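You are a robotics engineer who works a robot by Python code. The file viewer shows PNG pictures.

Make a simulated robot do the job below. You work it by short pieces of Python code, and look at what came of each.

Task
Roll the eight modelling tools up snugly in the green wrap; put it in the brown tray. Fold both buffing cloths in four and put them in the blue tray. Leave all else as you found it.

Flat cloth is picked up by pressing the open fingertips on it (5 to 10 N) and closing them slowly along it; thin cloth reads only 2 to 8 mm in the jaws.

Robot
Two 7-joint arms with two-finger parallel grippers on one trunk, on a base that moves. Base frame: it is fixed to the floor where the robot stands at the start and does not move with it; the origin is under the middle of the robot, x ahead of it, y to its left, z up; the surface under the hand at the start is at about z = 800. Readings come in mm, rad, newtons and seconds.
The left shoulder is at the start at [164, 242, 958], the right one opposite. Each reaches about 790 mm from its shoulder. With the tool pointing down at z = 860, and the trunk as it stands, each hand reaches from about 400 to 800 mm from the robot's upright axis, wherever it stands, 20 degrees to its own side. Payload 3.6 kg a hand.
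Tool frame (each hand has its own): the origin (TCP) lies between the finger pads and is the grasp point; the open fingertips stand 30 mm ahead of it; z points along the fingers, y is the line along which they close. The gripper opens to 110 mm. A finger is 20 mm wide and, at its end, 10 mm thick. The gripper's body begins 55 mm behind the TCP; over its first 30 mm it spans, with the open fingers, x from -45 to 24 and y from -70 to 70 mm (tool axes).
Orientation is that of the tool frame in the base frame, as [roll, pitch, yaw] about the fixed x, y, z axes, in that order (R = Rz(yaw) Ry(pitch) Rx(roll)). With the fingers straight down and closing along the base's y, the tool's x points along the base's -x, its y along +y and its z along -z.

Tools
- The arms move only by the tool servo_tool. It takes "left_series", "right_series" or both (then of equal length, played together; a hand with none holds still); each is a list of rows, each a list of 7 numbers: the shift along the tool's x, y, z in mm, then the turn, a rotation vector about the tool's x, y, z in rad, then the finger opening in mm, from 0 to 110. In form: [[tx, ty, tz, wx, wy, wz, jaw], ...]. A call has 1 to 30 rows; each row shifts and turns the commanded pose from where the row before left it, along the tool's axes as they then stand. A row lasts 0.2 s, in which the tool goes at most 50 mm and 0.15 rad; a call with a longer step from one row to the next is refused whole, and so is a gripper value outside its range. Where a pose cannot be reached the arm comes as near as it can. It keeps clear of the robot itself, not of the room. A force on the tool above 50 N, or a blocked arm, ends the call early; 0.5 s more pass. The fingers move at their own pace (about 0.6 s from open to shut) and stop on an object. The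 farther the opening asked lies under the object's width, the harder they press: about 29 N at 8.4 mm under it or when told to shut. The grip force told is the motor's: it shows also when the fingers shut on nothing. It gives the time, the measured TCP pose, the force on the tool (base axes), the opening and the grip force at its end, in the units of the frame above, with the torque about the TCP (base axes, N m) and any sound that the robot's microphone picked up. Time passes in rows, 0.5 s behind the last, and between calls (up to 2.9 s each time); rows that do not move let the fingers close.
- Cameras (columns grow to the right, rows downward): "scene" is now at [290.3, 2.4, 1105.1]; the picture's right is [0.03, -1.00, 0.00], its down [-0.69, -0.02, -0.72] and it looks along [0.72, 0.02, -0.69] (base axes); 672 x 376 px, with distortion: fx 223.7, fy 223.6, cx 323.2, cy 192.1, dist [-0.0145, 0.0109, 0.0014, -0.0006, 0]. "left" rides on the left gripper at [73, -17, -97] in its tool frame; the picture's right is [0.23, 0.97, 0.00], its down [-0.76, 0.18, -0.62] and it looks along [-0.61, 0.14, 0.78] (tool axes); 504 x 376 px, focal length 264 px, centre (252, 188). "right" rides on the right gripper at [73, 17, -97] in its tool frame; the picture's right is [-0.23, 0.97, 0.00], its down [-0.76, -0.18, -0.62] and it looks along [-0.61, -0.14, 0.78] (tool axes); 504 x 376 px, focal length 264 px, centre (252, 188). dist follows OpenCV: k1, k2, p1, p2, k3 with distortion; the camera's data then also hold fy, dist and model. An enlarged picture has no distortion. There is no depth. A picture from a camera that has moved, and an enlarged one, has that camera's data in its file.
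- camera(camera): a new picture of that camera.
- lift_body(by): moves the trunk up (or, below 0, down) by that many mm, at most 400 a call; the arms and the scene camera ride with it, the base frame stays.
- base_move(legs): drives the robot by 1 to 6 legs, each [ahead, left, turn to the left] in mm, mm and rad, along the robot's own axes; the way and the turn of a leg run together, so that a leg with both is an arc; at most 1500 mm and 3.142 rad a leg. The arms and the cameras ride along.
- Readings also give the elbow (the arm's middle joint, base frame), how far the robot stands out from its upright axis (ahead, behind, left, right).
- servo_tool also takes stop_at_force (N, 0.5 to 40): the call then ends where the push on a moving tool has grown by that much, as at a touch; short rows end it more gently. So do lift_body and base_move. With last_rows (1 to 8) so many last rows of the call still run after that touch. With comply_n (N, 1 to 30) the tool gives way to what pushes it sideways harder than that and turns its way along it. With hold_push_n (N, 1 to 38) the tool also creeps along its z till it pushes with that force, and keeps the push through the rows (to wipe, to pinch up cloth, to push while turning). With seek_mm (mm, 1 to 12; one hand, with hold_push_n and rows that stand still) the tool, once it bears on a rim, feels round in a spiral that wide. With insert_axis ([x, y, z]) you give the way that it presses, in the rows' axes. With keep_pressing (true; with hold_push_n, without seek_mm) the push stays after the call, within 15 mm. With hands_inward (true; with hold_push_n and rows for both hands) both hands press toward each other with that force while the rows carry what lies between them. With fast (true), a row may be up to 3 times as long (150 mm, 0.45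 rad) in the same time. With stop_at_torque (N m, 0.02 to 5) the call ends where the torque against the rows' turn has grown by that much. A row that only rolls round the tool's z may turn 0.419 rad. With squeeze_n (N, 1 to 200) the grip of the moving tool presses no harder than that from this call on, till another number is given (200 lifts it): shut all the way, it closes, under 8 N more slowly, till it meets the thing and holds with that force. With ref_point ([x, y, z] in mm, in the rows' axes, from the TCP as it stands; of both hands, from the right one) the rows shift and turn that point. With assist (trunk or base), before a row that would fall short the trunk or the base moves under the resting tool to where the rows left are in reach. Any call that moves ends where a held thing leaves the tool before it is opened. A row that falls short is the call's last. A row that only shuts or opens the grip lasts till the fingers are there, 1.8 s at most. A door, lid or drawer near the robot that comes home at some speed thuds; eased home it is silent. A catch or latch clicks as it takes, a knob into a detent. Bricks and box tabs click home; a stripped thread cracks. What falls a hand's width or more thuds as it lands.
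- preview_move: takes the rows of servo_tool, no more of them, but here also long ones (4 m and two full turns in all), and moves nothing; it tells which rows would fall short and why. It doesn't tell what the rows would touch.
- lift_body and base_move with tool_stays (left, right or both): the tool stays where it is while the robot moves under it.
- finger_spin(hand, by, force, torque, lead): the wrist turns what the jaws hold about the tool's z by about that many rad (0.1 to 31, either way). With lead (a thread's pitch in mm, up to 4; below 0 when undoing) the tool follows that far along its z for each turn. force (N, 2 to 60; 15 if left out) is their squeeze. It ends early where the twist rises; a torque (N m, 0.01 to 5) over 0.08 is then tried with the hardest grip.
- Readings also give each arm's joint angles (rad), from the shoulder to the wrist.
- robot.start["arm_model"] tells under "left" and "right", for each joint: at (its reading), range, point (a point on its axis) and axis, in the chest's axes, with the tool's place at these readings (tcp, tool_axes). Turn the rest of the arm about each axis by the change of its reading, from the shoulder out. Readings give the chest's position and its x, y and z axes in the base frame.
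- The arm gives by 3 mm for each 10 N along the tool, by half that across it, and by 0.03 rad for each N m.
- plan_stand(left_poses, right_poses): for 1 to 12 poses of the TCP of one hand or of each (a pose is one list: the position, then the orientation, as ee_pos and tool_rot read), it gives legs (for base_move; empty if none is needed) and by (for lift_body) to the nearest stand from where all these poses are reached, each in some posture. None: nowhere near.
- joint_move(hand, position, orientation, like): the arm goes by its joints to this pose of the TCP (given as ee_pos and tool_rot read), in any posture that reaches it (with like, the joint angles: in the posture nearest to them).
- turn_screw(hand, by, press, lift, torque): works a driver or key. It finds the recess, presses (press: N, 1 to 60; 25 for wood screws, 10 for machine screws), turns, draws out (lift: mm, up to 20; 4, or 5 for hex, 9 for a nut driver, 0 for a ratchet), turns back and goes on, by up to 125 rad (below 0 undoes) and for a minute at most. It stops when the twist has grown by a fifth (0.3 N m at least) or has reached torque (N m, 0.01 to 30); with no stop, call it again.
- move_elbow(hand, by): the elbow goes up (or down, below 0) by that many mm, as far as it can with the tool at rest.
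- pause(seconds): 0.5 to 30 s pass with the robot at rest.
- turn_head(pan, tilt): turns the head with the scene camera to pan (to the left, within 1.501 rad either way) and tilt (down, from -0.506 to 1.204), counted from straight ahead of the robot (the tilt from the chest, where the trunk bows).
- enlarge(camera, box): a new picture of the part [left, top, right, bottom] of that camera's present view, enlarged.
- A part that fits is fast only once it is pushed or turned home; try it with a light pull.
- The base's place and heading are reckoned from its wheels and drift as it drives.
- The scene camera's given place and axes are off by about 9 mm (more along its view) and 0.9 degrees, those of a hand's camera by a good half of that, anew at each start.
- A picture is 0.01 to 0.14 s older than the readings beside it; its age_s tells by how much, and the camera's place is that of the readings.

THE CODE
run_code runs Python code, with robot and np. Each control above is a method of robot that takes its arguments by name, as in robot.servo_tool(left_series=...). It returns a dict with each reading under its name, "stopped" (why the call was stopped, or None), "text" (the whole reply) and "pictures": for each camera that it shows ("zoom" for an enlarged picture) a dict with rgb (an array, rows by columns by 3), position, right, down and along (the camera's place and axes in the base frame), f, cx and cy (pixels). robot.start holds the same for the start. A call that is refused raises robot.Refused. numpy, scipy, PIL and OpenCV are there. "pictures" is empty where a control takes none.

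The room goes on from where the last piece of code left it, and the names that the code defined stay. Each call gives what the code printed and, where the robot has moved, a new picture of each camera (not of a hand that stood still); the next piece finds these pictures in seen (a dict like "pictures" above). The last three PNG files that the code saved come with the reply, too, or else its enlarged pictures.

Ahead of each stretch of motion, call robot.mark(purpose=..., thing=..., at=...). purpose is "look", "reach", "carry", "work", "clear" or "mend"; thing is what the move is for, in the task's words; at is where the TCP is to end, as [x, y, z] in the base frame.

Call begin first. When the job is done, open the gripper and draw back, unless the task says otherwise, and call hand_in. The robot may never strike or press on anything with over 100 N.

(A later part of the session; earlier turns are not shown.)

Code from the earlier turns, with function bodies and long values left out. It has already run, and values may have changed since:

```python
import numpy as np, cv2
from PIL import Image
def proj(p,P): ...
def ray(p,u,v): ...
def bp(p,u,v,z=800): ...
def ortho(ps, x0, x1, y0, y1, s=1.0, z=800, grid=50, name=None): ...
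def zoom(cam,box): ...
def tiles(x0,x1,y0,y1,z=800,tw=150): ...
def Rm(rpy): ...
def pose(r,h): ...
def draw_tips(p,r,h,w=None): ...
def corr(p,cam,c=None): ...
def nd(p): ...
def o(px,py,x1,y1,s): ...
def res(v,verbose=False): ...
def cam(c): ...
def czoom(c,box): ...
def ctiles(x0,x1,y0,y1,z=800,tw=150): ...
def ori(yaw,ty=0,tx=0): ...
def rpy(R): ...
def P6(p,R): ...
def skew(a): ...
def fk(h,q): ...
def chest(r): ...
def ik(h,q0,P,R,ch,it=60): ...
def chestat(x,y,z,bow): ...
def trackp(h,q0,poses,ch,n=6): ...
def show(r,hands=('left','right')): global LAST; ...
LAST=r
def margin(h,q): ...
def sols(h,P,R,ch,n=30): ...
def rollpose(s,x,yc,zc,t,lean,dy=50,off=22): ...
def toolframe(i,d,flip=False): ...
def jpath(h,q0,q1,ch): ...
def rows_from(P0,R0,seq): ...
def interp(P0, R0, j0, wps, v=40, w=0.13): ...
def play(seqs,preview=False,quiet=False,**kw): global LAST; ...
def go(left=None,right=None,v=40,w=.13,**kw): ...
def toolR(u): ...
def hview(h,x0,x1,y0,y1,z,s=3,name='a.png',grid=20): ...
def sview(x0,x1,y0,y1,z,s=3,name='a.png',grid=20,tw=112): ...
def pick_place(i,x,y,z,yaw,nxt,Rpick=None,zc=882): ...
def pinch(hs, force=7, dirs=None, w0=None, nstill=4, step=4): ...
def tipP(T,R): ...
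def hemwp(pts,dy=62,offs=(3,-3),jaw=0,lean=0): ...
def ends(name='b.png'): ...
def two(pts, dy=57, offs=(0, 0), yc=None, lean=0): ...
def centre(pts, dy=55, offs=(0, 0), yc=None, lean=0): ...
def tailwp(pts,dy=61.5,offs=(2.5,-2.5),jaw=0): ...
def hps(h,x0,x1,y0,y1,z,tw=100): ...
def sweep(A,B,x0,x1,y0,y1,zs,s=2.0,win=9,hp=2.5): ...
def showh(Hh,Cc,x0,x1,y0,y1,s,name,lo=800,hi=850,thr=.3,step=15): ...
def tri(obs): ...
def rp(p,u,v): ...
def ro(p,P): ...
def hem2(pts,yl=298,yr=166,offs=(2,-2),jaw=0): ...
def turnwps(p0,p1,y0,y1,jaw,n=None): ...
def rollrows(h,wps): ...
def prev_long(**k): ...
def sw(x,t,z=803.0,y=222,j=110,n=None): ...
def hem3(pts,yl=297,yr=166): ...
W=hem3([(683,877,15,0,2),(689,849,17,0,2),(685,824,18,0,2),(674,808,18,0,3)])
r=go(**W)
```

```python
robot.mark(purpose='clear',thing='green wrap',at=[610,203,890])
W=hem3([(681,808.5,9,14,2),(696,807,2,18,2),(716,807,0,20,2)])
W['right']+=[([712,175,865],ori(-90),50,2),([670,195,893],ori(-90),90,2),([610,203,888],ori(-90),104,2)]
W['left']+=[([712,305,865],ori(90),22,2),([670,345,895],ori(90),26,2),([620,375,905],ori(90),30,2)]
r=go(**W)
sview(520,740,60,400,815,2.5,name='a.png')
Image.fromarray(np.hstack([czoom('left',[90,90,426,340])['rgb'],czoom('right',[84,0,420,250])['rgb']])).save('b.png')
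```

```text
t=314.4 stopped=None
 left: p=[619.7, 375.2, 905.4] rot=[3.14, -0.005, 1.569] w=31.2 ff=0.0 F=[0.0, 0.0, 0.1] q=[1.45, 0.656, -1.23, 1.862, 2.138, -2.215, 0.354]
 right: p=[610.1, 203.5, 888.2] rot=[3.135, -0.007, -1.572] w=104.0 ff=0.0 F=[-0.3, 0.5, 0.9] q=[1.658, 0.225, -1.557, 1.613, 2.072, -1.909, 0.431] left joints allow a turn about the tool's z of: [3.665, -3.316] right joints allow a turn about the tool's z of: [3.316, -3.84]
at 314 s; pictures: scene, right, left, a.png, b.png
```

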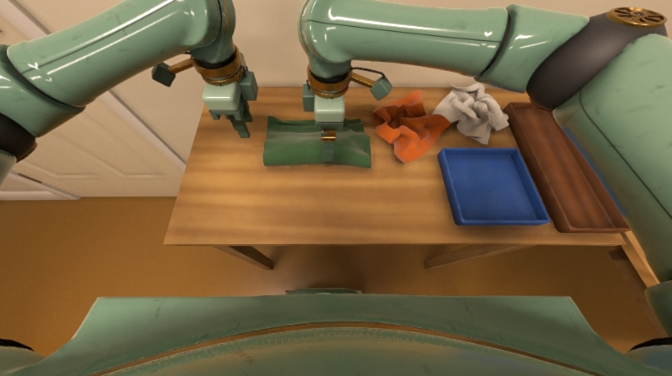

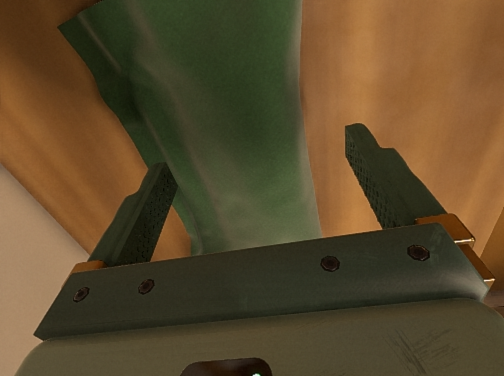

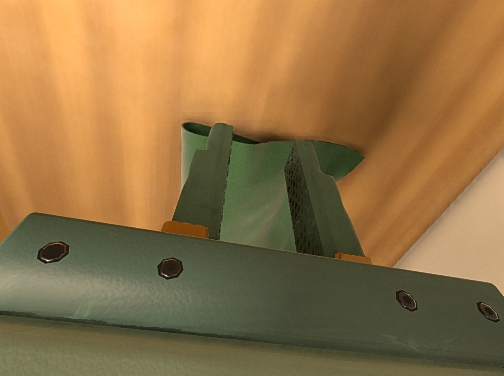

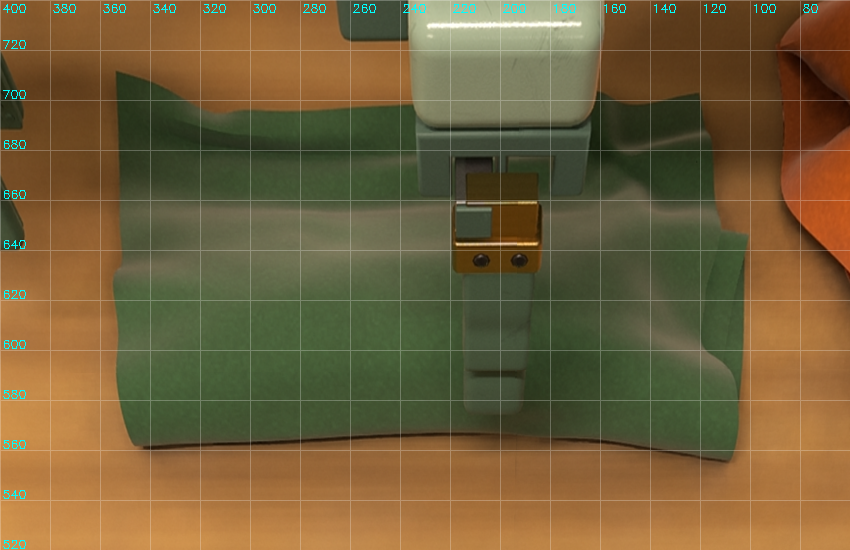

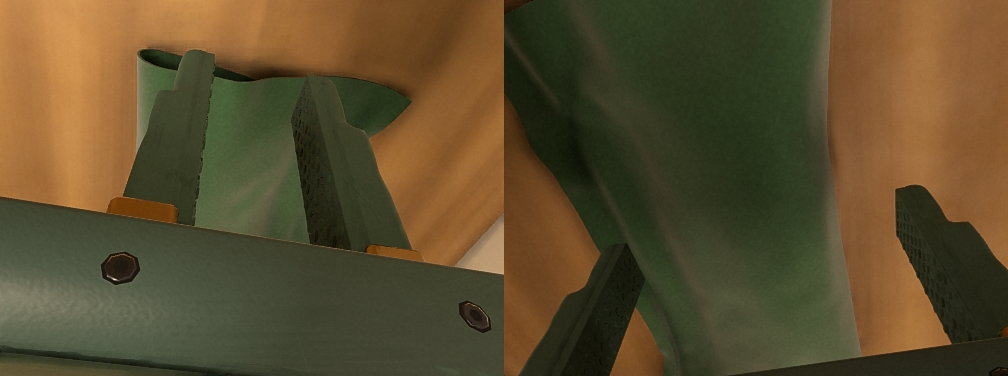

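```python
sview(400,800,-420,-230,825,2.5,name='a.png')
z=czoom('scene',[490,90,650,250]); Image.fromarray(z['rgb']).save('b.png')
print(z['rgb'].shape)
```

```text
(378, 672, 3)
at 314 s; pictures: a.png, b.png
```

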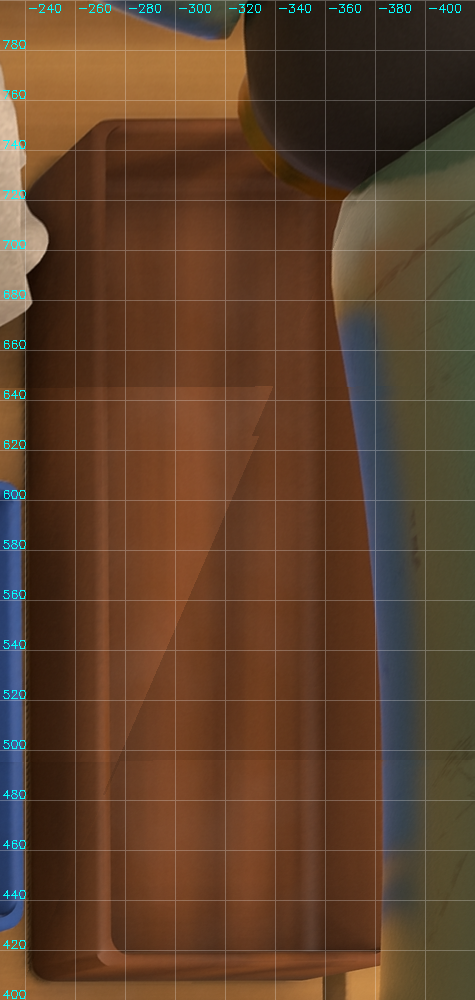

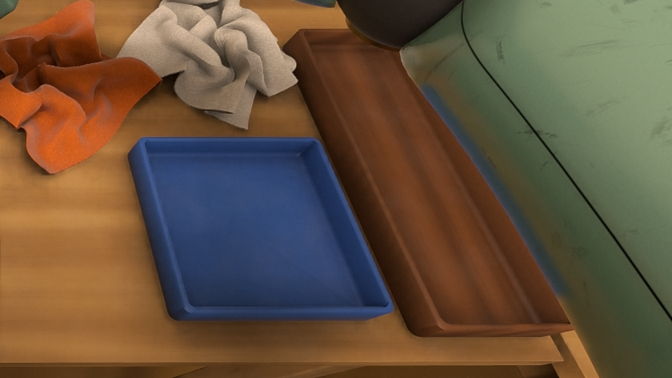

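```python
robot.mark(purpose='reach',thing='rolled green wrap',at=[611,203,834])
r=go(right=[([611,203,850],ori(-90),104,2),([611,203,833.5],ori(-90),100,3),(None,None,80,3),(None,None,62,5),(None,None,52,3),(None,None,52,2)],squeeze_n=10)
sview(520,740,60,400,815,2.5,name='a.png')
Image.fromarray(np.hstack([czoom('left',[90,90,426,340])['rgb'],czoom('right',[84,0,420,250])['rgb']])).save('b.png')
```

```text
t=320.6 stopped=None
 right: p=[611.4, 202.7, 833.5] rot=[-3.135, 0.0, -1.572] w=60.4 ff=8.4 F=[0.5, 0.7, 2.5] q=[1.524, 0.223, -1.559, 1.58, 1.899, -1.848, 0.375] right joints allow a turn about the tool's z of: [3.316, -3.491]
at 321 s; pictures: scene, right, a.png, b.png
```

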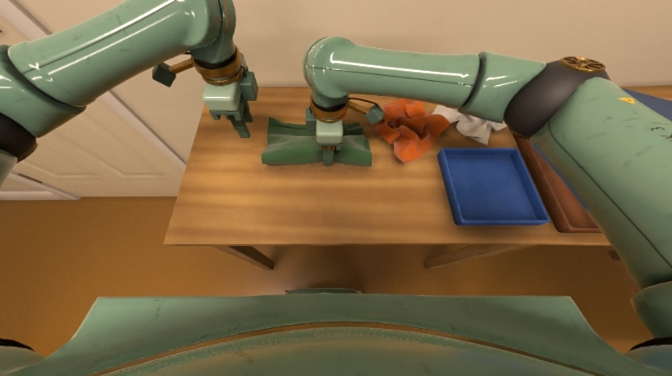

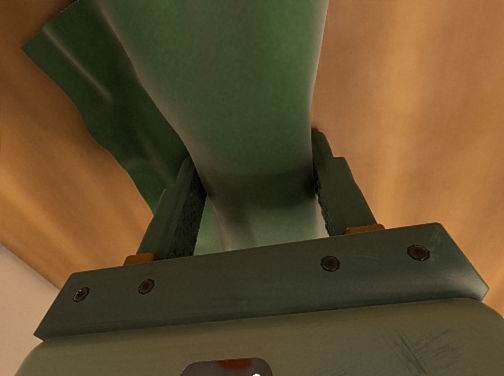

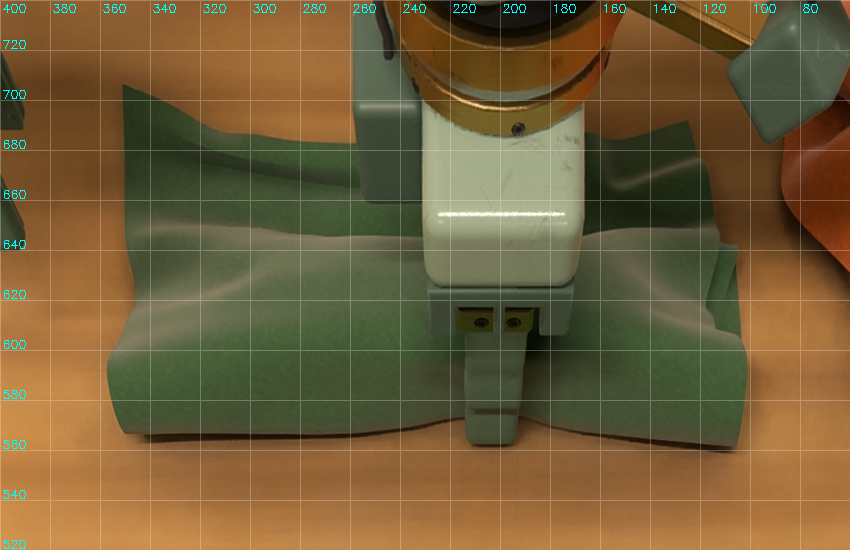

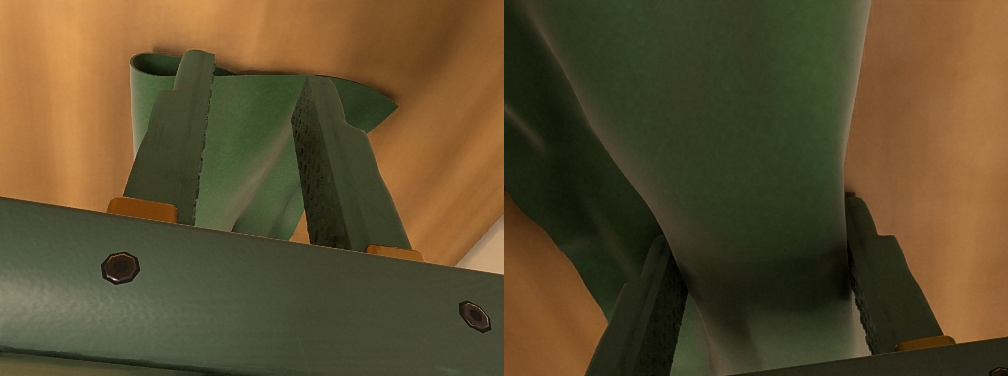

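```python
robot.mark(purpose='carry',thing='rolled green wrap',at=[559,-329,840])
r=go(right=[(None,None,36,4)],squeeze_n=14)
r=go(right=[([611,203,843],ori(-90),36,2),([611,203,868],ori(-90),36,3),(None,None,36,2)])
sview(520,740,60,400,845,2.5,name='a.png')
Image.fromarray(np.hstack([czoom('left',[90,90,426,340])['rgb'],czoom('right',[84,0,420,250])['rgb']])).save('b.png')
print(r['text'])
```

```text
t=321.6 stopped=None
 right: p=[611.8, 202.8, 833.6] rot=[-3.135, 0.0, -1.572] w=60.0 ff=13.5 F=[-0.4, 0.5, 2.2] q=[1.524, 0.222, -1.559, 1.578, 1.897, -1.848, 0.374] right joints allow a turn about the tool's z of: [3.316, -3.491]
t=323.1 stopped=None
 right: p=[611.2, 202.5, 867.5] rot=[3.14, 0.0, -1.572] w=60.0 ff=13.1 F=[-0.2, 0.1, -1.6] q=[1.599, 0.229, -1.55, 1.604, 2.002, -1.892, 0.412] right joints allow a turn about the tool's z of: [3.316, -3.84]
time: 323.1
left_ee_pos: [620.0, 375.0, 905.2]
left_tool_rot: [-3.141, -0.005, 1.569]
left_wrist_force: [0.2, -0.1, 0.1]
left_mean force: [-0.05, -0.04, 0.04]
left_ft_torque: [0.02, 0.02, 0.0]
left_width: 31.2
left_finger_force: 0.1
left_joint angles: [1.449, 0.654, -1.23, 1.861, 2.136, -2.215, 0.353]
left_elbow: [475.0, 620.1, 1045.1]
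right_ee_pos: [611.2, 202.5, 867.5]
right_tool_rot: [3.14, 0.0, -1.572]
right_wrist_force: [-0.2, 0.1, -1.6]
right_mean force: [-0.43, -0.02, -1.4]
right_ft_torque: [-0.03, -0.03, 0.0]
right_width: 60.0
right_finger_force: 13.1
right_joint angles: [1.599, 0.229, -1.55, 1.604, 2.002, -1.892, 0.412]
right_elbow: [526.0, -74.0, 1066.8]
right joints allow a turn about the tool's z of: [3.316, -3.84]
trunk travel left (down, up): [-239.0, 524.0]
robot x, y, heading: [127.8, 207.9, -0.0]
stands out: [550.0, 300.0, 480.0, 340.0]
chest position: [202.6, 210.5, 1126.2]
chest axes: [[0.9781, -0.0018, -0.208], [0.0019, 1.0, -0.0001], [0.208, -0.0003, 0.9781]]
head pan, tilt: [0.0, 1.15]
at 323 s; pictures: scene, right, a.png, b.png
```

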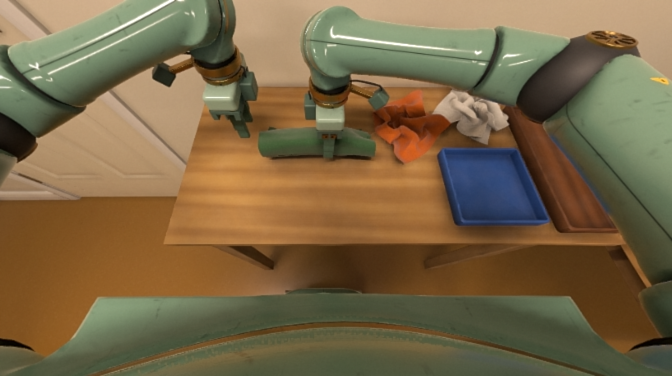

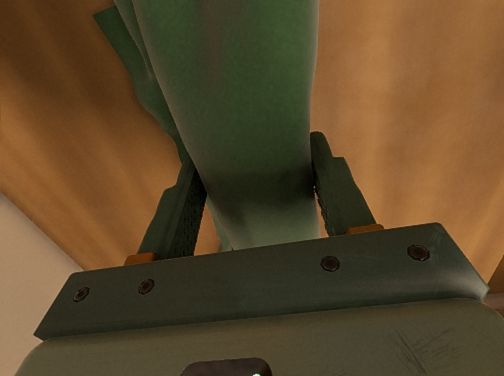

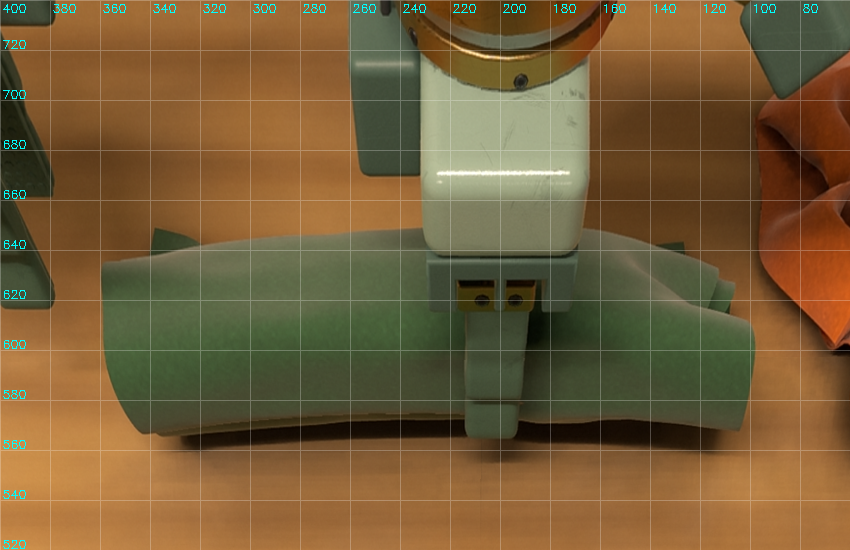

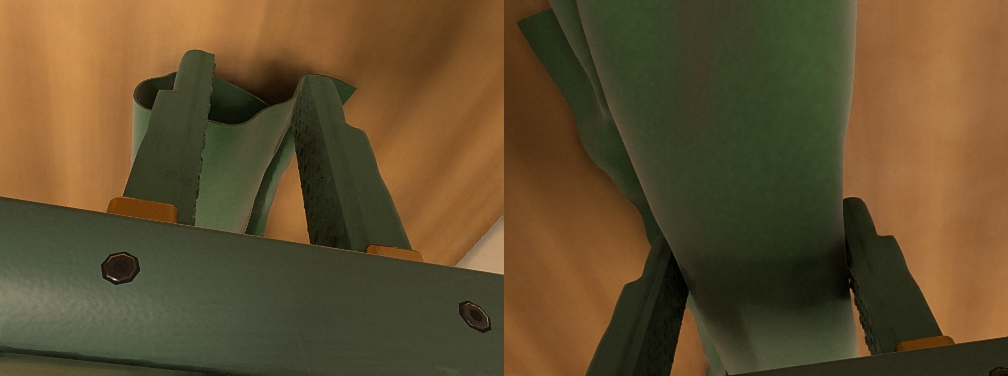

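```python
wr=[([605,180,905],ori(-93),36,3),([588,110,938],ori(-108),36,3),([570,10,945],ori(-132),36,4),([560,-100,942],ori(-158),36,4),([559,-175,925],ori(-174),36,3),([559,-215,900],ori(-180),36,3)]
go(right=wr+[([559,-240,874],None,36,1),([559,-335,872],None,36,2),([559,-335,836],None,36,1)],preview=True)
r=go(right=wr)
hview('right',400,620,-420,-150,826,3,name='a.png')
sview(400,800,-420,-100,826,2,name='b.png')
```

```text
every row is in reach
t=324.0 stopped=stopped in row 3 (right hand): the held thing left the tool; the commanded pose is now the measured one
 right: p=[604.6, 182.6, 901.6] rot=[-3.142, 0.003, -1.616] w=45.2 ff=0.1 F=[-0.2, 0.1, 0.2] q=[1.679, 0.3, -1.546, 1.702, 2.094, -1.916, 0.492] right joints allow a turn about the tool's z of: [3.316, -4.014] stopped in row 3 (right hand): the held thing left the tool; the commanded pose is now the measured one
at 324 s; pictures: scene, right, a.png, b.png
```

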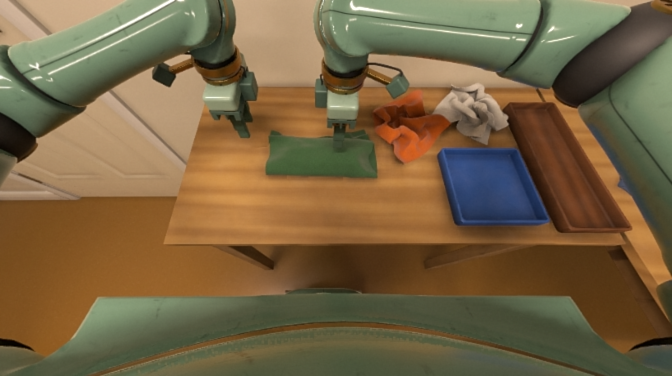

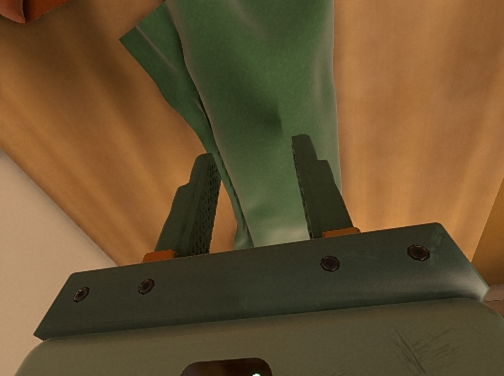

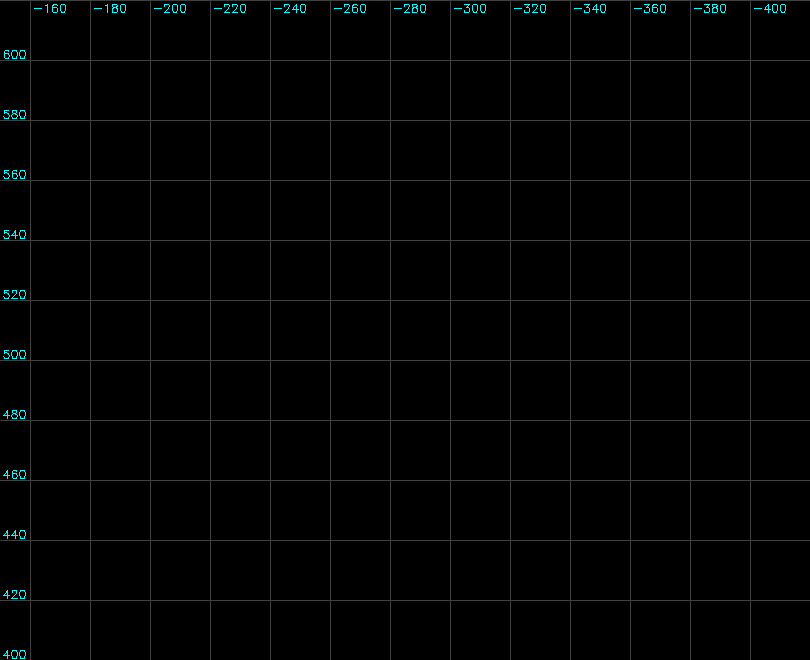

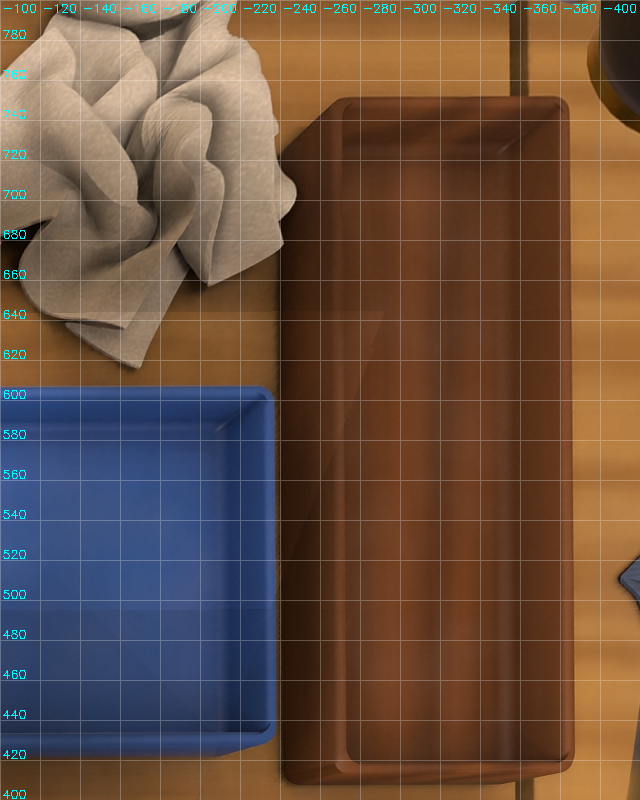

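```python
sview(500,720,50,390,812,3,name='a.png')
hview('right',510,700,60,330,812,3,name='b.png')
Image.fromarray(np.hstack([czoom('left',[20,90,356,340])['rgb'],czoom('right',[84,0,420,250])['rgb']])).save('c.png')
print(r['text'])
```

```text
time: 324.0
left_ee_pos: [619.8, 374.9, 905.3]
left_tool_rot: [-3.141, -0.005, 1.569]
left_wrist_force: [0.1, 0.1, 0.3]
left_ft_torque: [-0.01, 0.0, 0.0]
left_width: 31.2
left_finger_force: 0.1
left_joint angles: [1.447, 0.654, -1.23, 1.861, 2.136, -2.215, 0.353]
left_elbow: [475.0, 620.1, 1045.1]
right_ee_pos: [604.6, 182.6, 901.6]
right_tool_rot: [-3.142, 0.003, -1.616]
right_wrist_force: [-0.2, 0.1, 0.2]
right_ft_torque: [-0.01, -0.01, -0.01]
right_width: 45.2
right_finger_force: 0.1
right_joint angles: [1.679, 0.3, -1.546, 1.702, 2.094, -1.916, 0.492]
right_elbow: [526.0, -97.0, 1091.9]
right joints allow a turn about the tool's z of: [3.316, -4.014]
trunk travel left (down, up): [-239.0, 524.0]
robot x, y, heading: [127.9, 207.9, -0.0]
stands out: [550.0, 300.0, 480.0, 360.0]
chest position: [202.3, 210.4, 1126.2]
chest axes: [[0.9782, -0.0018, -0.2077], [0.0018, 1.0, 0.0], [0.2077, -0.0004, 0.9782]]
head pan, tilt: [0.0, 1.15]
stopped in row 3 (right hand): the held thing left the tool; the commanded pose is now the measured one
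at 324 s; pictures: a.png, b.png, c.png
```

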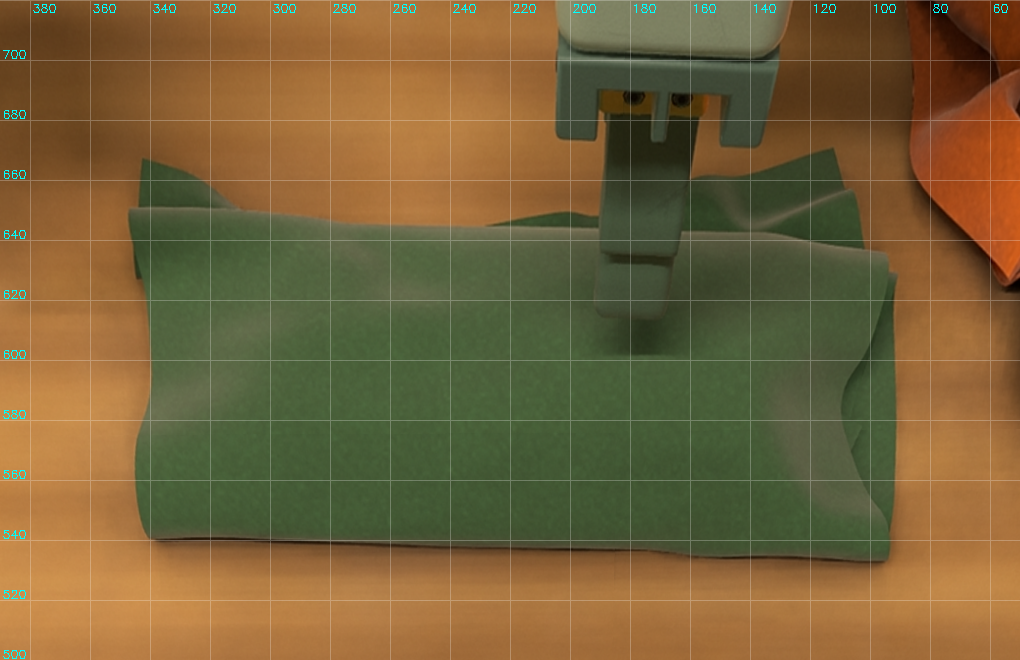

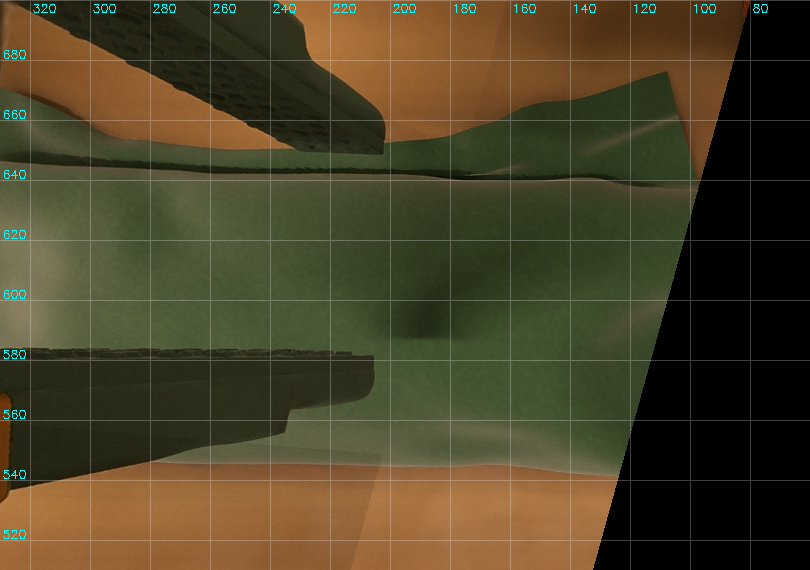

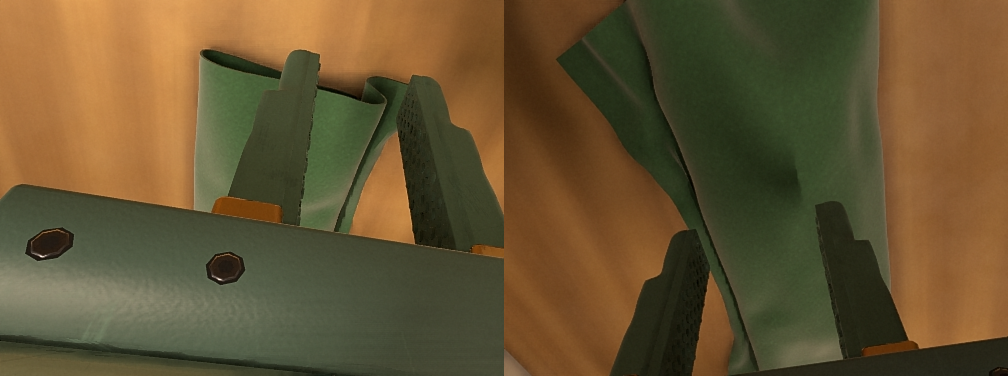

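```python
robot.mark(purpose='mend',thing='green wrap',at=[668,228,834])
r=go(left=[([655,320,890],ori(90,-1),26,2),([670,291,860],ori(90,-2),26,2),([669,290,836],ori(90,-2),26,3)],
     right=[([655,170,890],ori(-90,-1),26,2),([672,166,860],ori(-90,-2),26,2),([671,166,834.5],ori(-90,-2),26,3)],squeeze_n=200)
Image.fromarray(np.hstack([czoom('left',[84,0,420,250])['rgb'],czoom('right',[84,0,420,250])['rgb']])).save('b.png')
```

```text
t=326.0 stopped=None
 left: p=[669.4, 290.4, 835.9] rot=[3.11, -0.002, 1.57] w=25.2 ff=0.1 F=[0.0, 0.3, 0.2] q=[1.323, 0.332, -1.218, 1.497, 1.812, -2.101, 0.201]
 right: p=[670.9, 166.1, 834.4] rot=[-3.108, 0.002, -1.573] w=26.4 ff=0.0 F=[-0.4, 0.6, 1.0] q=[1.518, 0.26, -1.506, 1.41, 1.869, -1.829, 0.155] left joints allow a turn about the tool's z of: [3.316, -2.967] right joints allow a turn about the tool's z of: [2.967, -3.142]
at 326 s; pictures: scene, right, left, b.png
```

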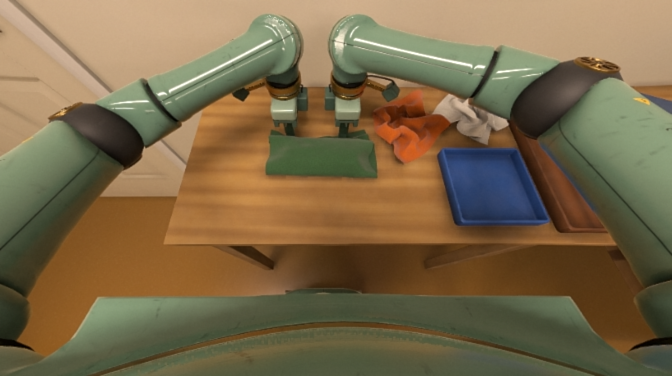

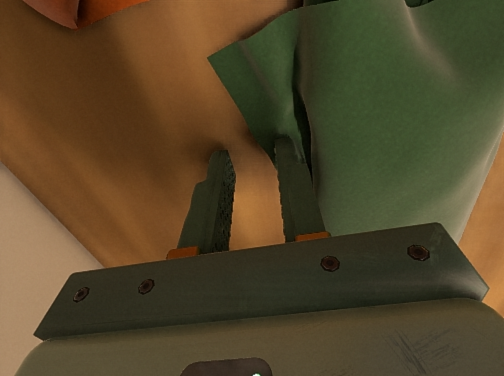

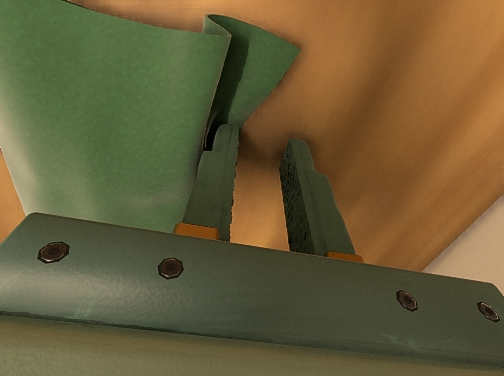

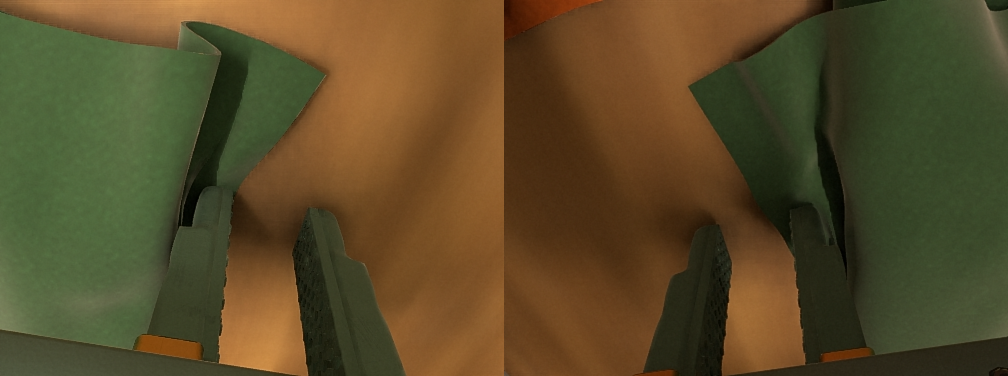

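```python
def cur(h): return pose(LAST,h)
PL,RL=cur('left'); PR,RR=cur('right')
r=go(left=[(PL,RL,26,4),(PL+[40,0,0],RL,26,6)],right=[(PR,RR,26,4),(PR+[40,0,0],RR,26,6)],hold_push_n=4)
Image.fromarray(np.hstack([czoom('left',[30,0,366,250])['rgb'],czoom('right',[138,0,474,250])['rgb']])).save('b.png')
sview(500,740,50,390,808,3,name='a.png')
```

```text
t=328.5 stopped=None
 left: p=[709.2, 289.7, 834.1] rot=[3.11, 0.002, 1.571] w=25.2 ff=0.2 F=[-1.0, 0.0, 3.5] q=[1.346, 0.248, -1.178, 1.272, 1.756, -2.059, 0.033]
 right: p=[711.0, 166.0, 831.9] rot=[-3.11, 0.002, -1.574] w=26.4 ff=0.0 F=[-0.9, 0.1, 2.6] q=[1.515, 0.178, -1.466, 1.173, 1.855, -1.817, -0.01] left joints allow a turn about the tool's z of: [2.967, -2.967] right joints allow a turn about the tool's z of: [3.142, -2.967]
at 329 s; pictures: scene, right, left, b.png, a.png
```

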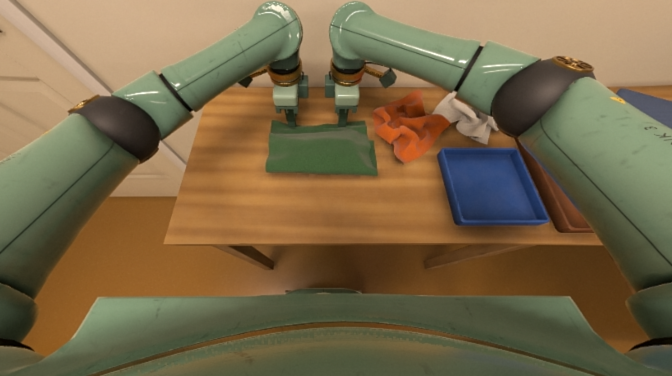

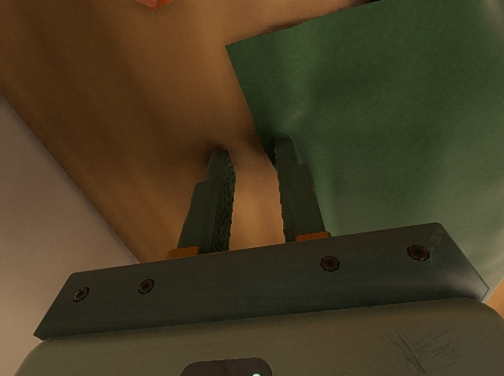

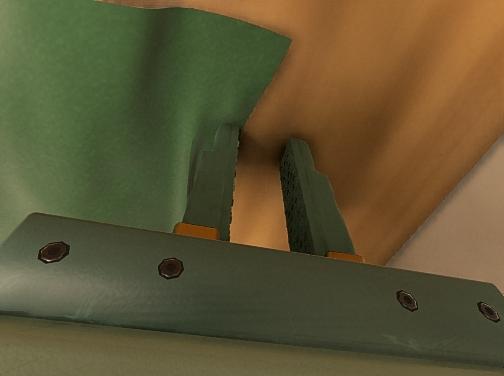

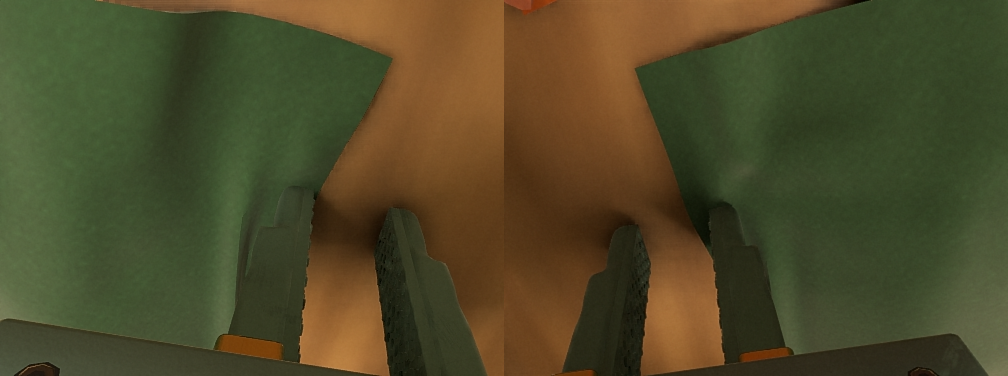

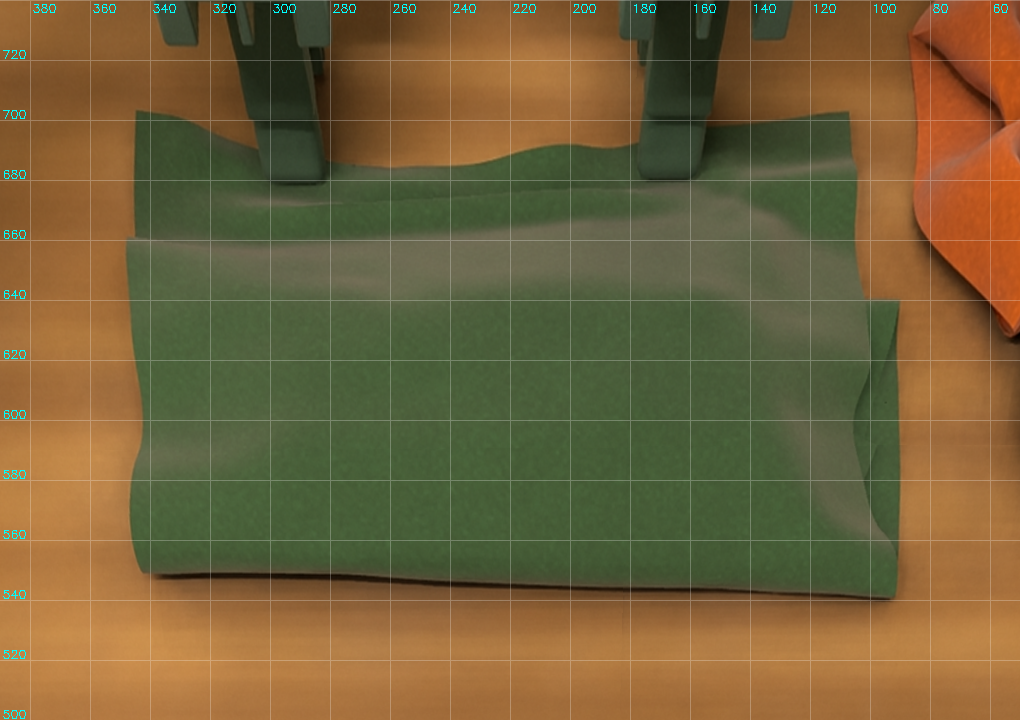

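```python
r=go(left=[([705,290,846],ori(90),26,1),([672,290,850],ori(90),26,2),([670,290,835],ori(90),26,2)],
     right=[([707,168,845],ori(-90),26,1),([679,170,849],ori(-90),26,2),([677,170,833.5],ori(-90),26,2)])
Image.fromarray(np.hstack([czoom('left',[100,30,400,254])['rgb'],czoom('right',[104,30,404,254])['rgb']])).save('b.png')
```

```text
t=330.7 stopped=None
 left: p=[670.5, 290.4, 834.3] rot=[3.138, 0.0, 1.569] w=25.2 ff=0.1 F=[0.0, 0.0, 0.7] q=[1.33, 0.323, -1.222, 1.464, 1.84, -2.103, 0.183]
 right: p=[677.9, 170.0, 832.4] rot=[-3.136, 0.002, -1.566] w=26.4 ff=0.0 F=[-0.5, 0.1, 0.8] q=[1.513, 0.227, -1.491, 1.335, 1.892, -1.845, 0.108] left joints allow a turn about the tool's z of: [3.316, -2.967] right joints allow a turn about the tool's z of: [3.316, -3.142]
at 331 s; pictures: scene, right, left, b.png
```

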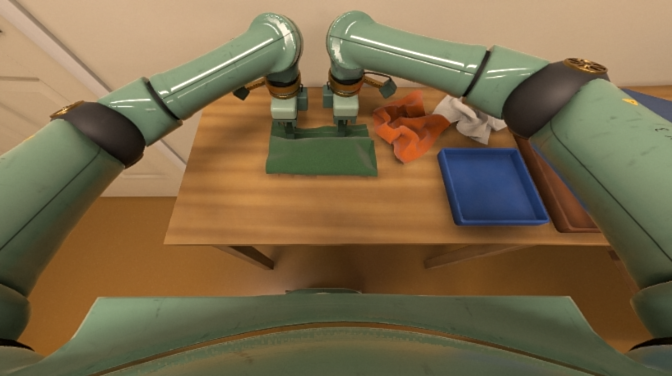

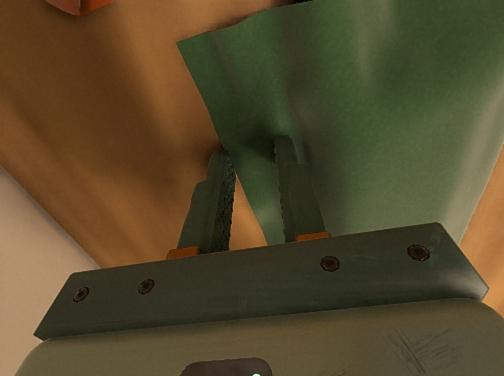

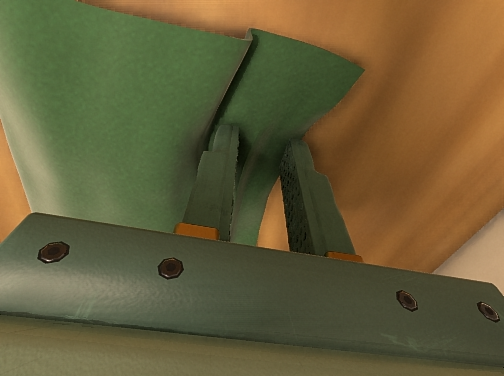

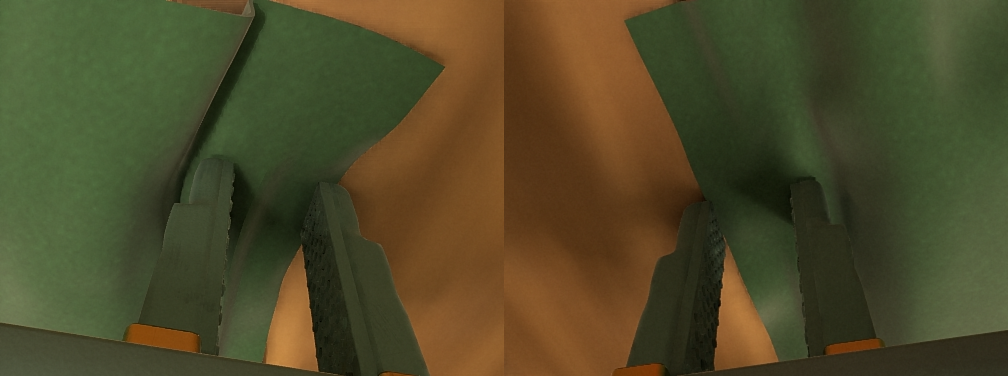

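```python
r=go(right=[([676,170,836.5],ori(-90),26,1),([672.5,170,835],ori(-90),26,1),([672.5,170,833],ori(-90),26,1)],quiet=True)
r=pinch(['left','right'],force=7,dirs={'left':[-1,0,0],'right':[-1,0,0]})
Image.fromarray(np.hstack([czoom('left',[100,30,400,254])['rgb'],czoom('right',[104,30,404,254])['rgb']])).save('b.png')
```

```text
t=334.7 stopped=None
 left: p=[659.8, 289.6, 833.2] rot=[3.13, 0.002, 1.569] w=6.0 ff=3.2 F=[1.8, -1.0, 7.6] q=[1.321, 0.342, -1.234, 1.52, 1.834, -2.1, 0.218]
 right: p=[661.2, 170.6, 831.3] rot=[-3.141, -0.003, -1.574] w=2.2 ff=28.8 F=[1.1, 0.8, 6.7] q=[1.511, 0.248, -1.51, 1.408, 1.899, -1.85, 0.175] left joints allow a turn about the tool's z of: [3.316, -2.967] right joints allow a turn about the tool's z of: [3.316, -3.316]
at 335 s; pictures: scene, right, left, b.png
```

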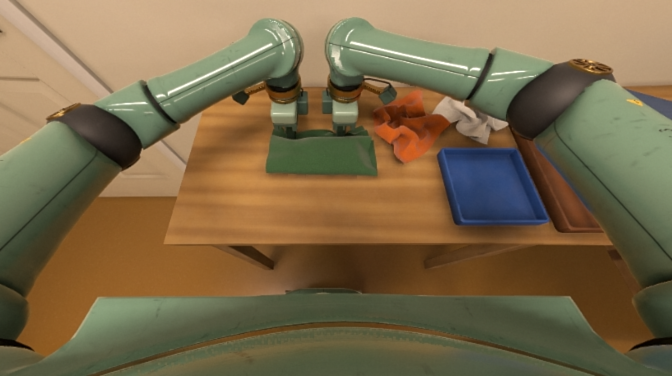

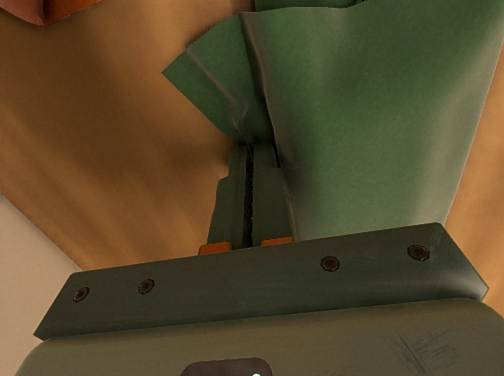

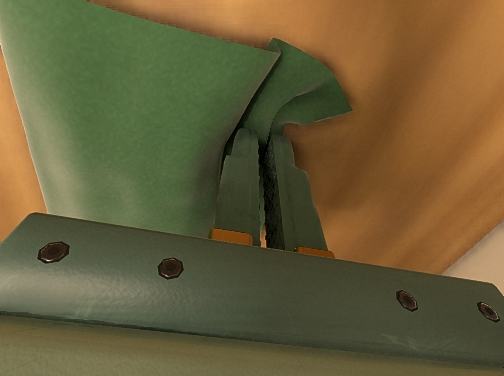

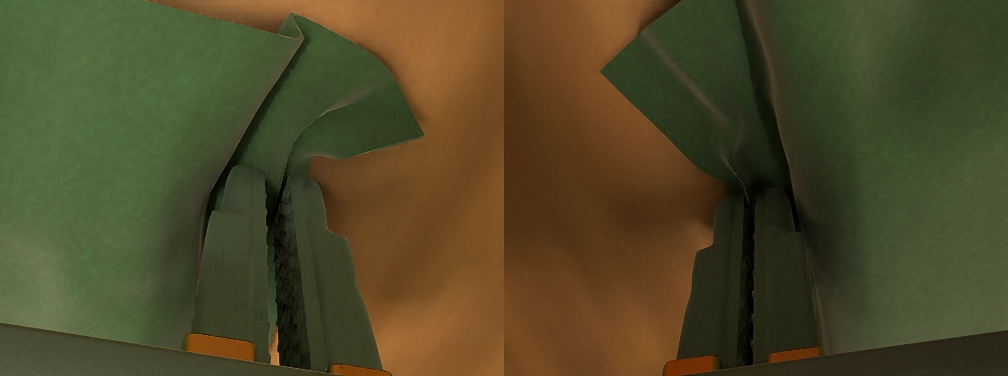

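```python
robot.mark(purpose='mend',thing='green wrap',at=[556,230,952])
def hem4(pts,yl=290,yr=170.5): return hem3(pts,yl,yr)
W=hem4([(660,806,0,0,2),(662,835,0,0,2),(652,866,0,0,2),(629,895,0,0,2),(595,914,0,0,2),(556,922,0,0,2)])
r=go(**W)
Image.fromarray(np.hstack([czoom('left',[140,40,476,290])['rgb'],czoom('right',[28,40,364,290])['rgb']])).save('b.png')
sview(500,740,50,390,808,3,name='a.png')
```

```text
t=337.6 stopped=None
 left: p=[556.2, 290.8, 950.5] rot=[-3.129, -0.007, 1.576] w=2.0 ff=29.4 F=[0.1, -0.1, 0.1] q=[1.655, 0.482, -1.37, 2.0, 2.306, -2.185, 0.709]
 right: p=[555.8, 169.6, 947.7] rot=[3.138, -0.007, -1.574] w=2.0 ff=29.1 F=[-0.2, 0.0, 0.6] q=[1.817, 0.367, -1.56, 1.923, 2.243, -1.934, 0.616] left joints allow a turn about the tool's z of: [4.189, -3.316] right joints allow a turn about the tool's z of: [3.316, -4.189]
at 339 s; pictures: scene, right, left, b.png, a.png
```

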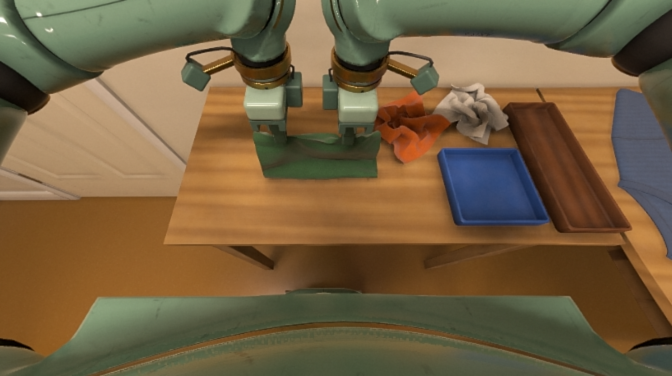

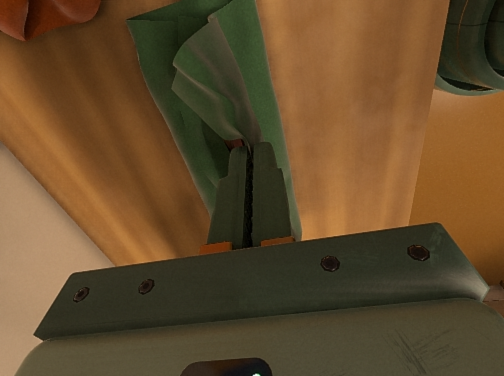

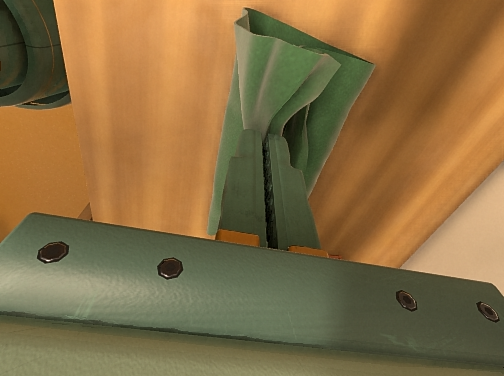

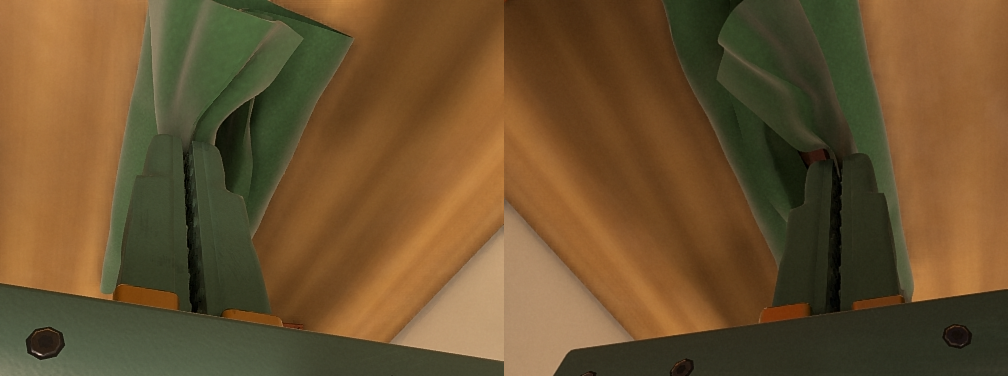

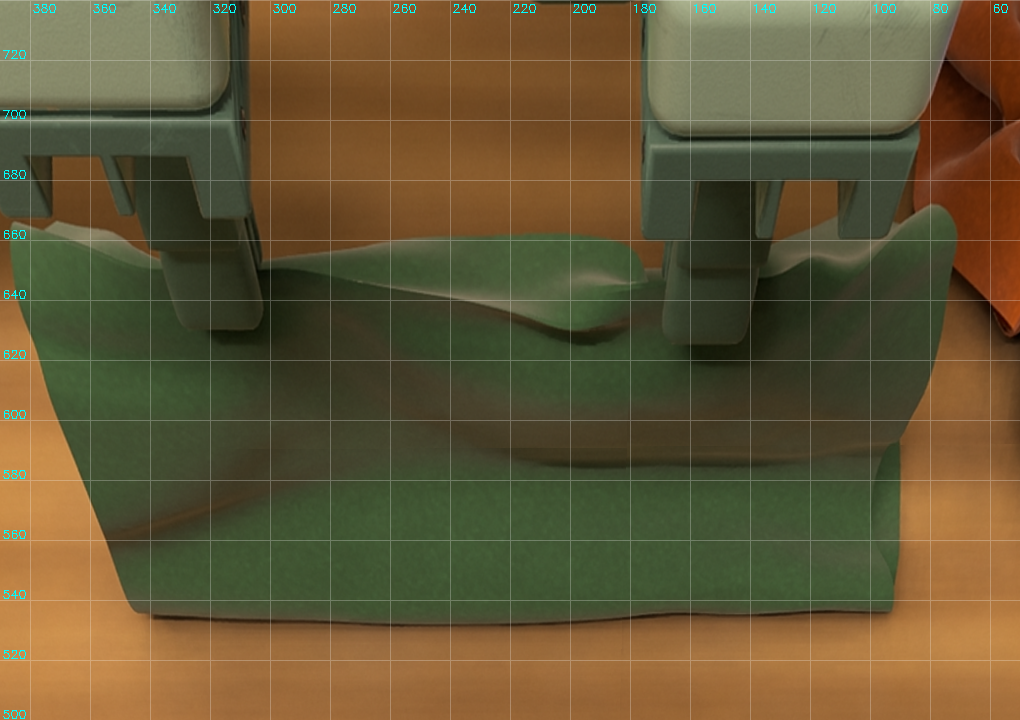

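```python
W=hem4([(515,925,0,0,2),(472,904,0,0,2)])
r=go(**W)
Image.fromarray(np.hstack([czoom('left',[210,90,504,310])['rgb'],czoom('right',[0,40,294,260])['rgb']])).save('b.png')
hview('right',520,680,80,330,812,4,name='a.png',grid=10)
hview('left',520,680,130,380,812,4,name='c.png',grid=10)
```

```text
t=340.0 stopped=None
 left: p=[472.3, 290.0, 934.2] rot=[3.135, 0.0, 1.565] w=2.0 ff=29.1 F=[0.0, 0.1, 0.0] q=[1.648, 0.497, -1.435, 2.311, 2.246, -2.107, 0.949]
 right: p=[472.5, 170.6, 933.4] rot=[-3.141, 0.004, -1.566] w=2.0 ff=28.7 F=[0.4, 0.5, 0.7] q=[1.819, 0.361, -1.599, 2.213, 2.182, -1.861, 0.864] left joints allow a turn about the tool's z of: [4.363, -3.491] right joints allow a turn about the tool's z of: [3.316, -4.363]
at 341 s; pictures: scene, right, left, b.png, a.png, c.png
```

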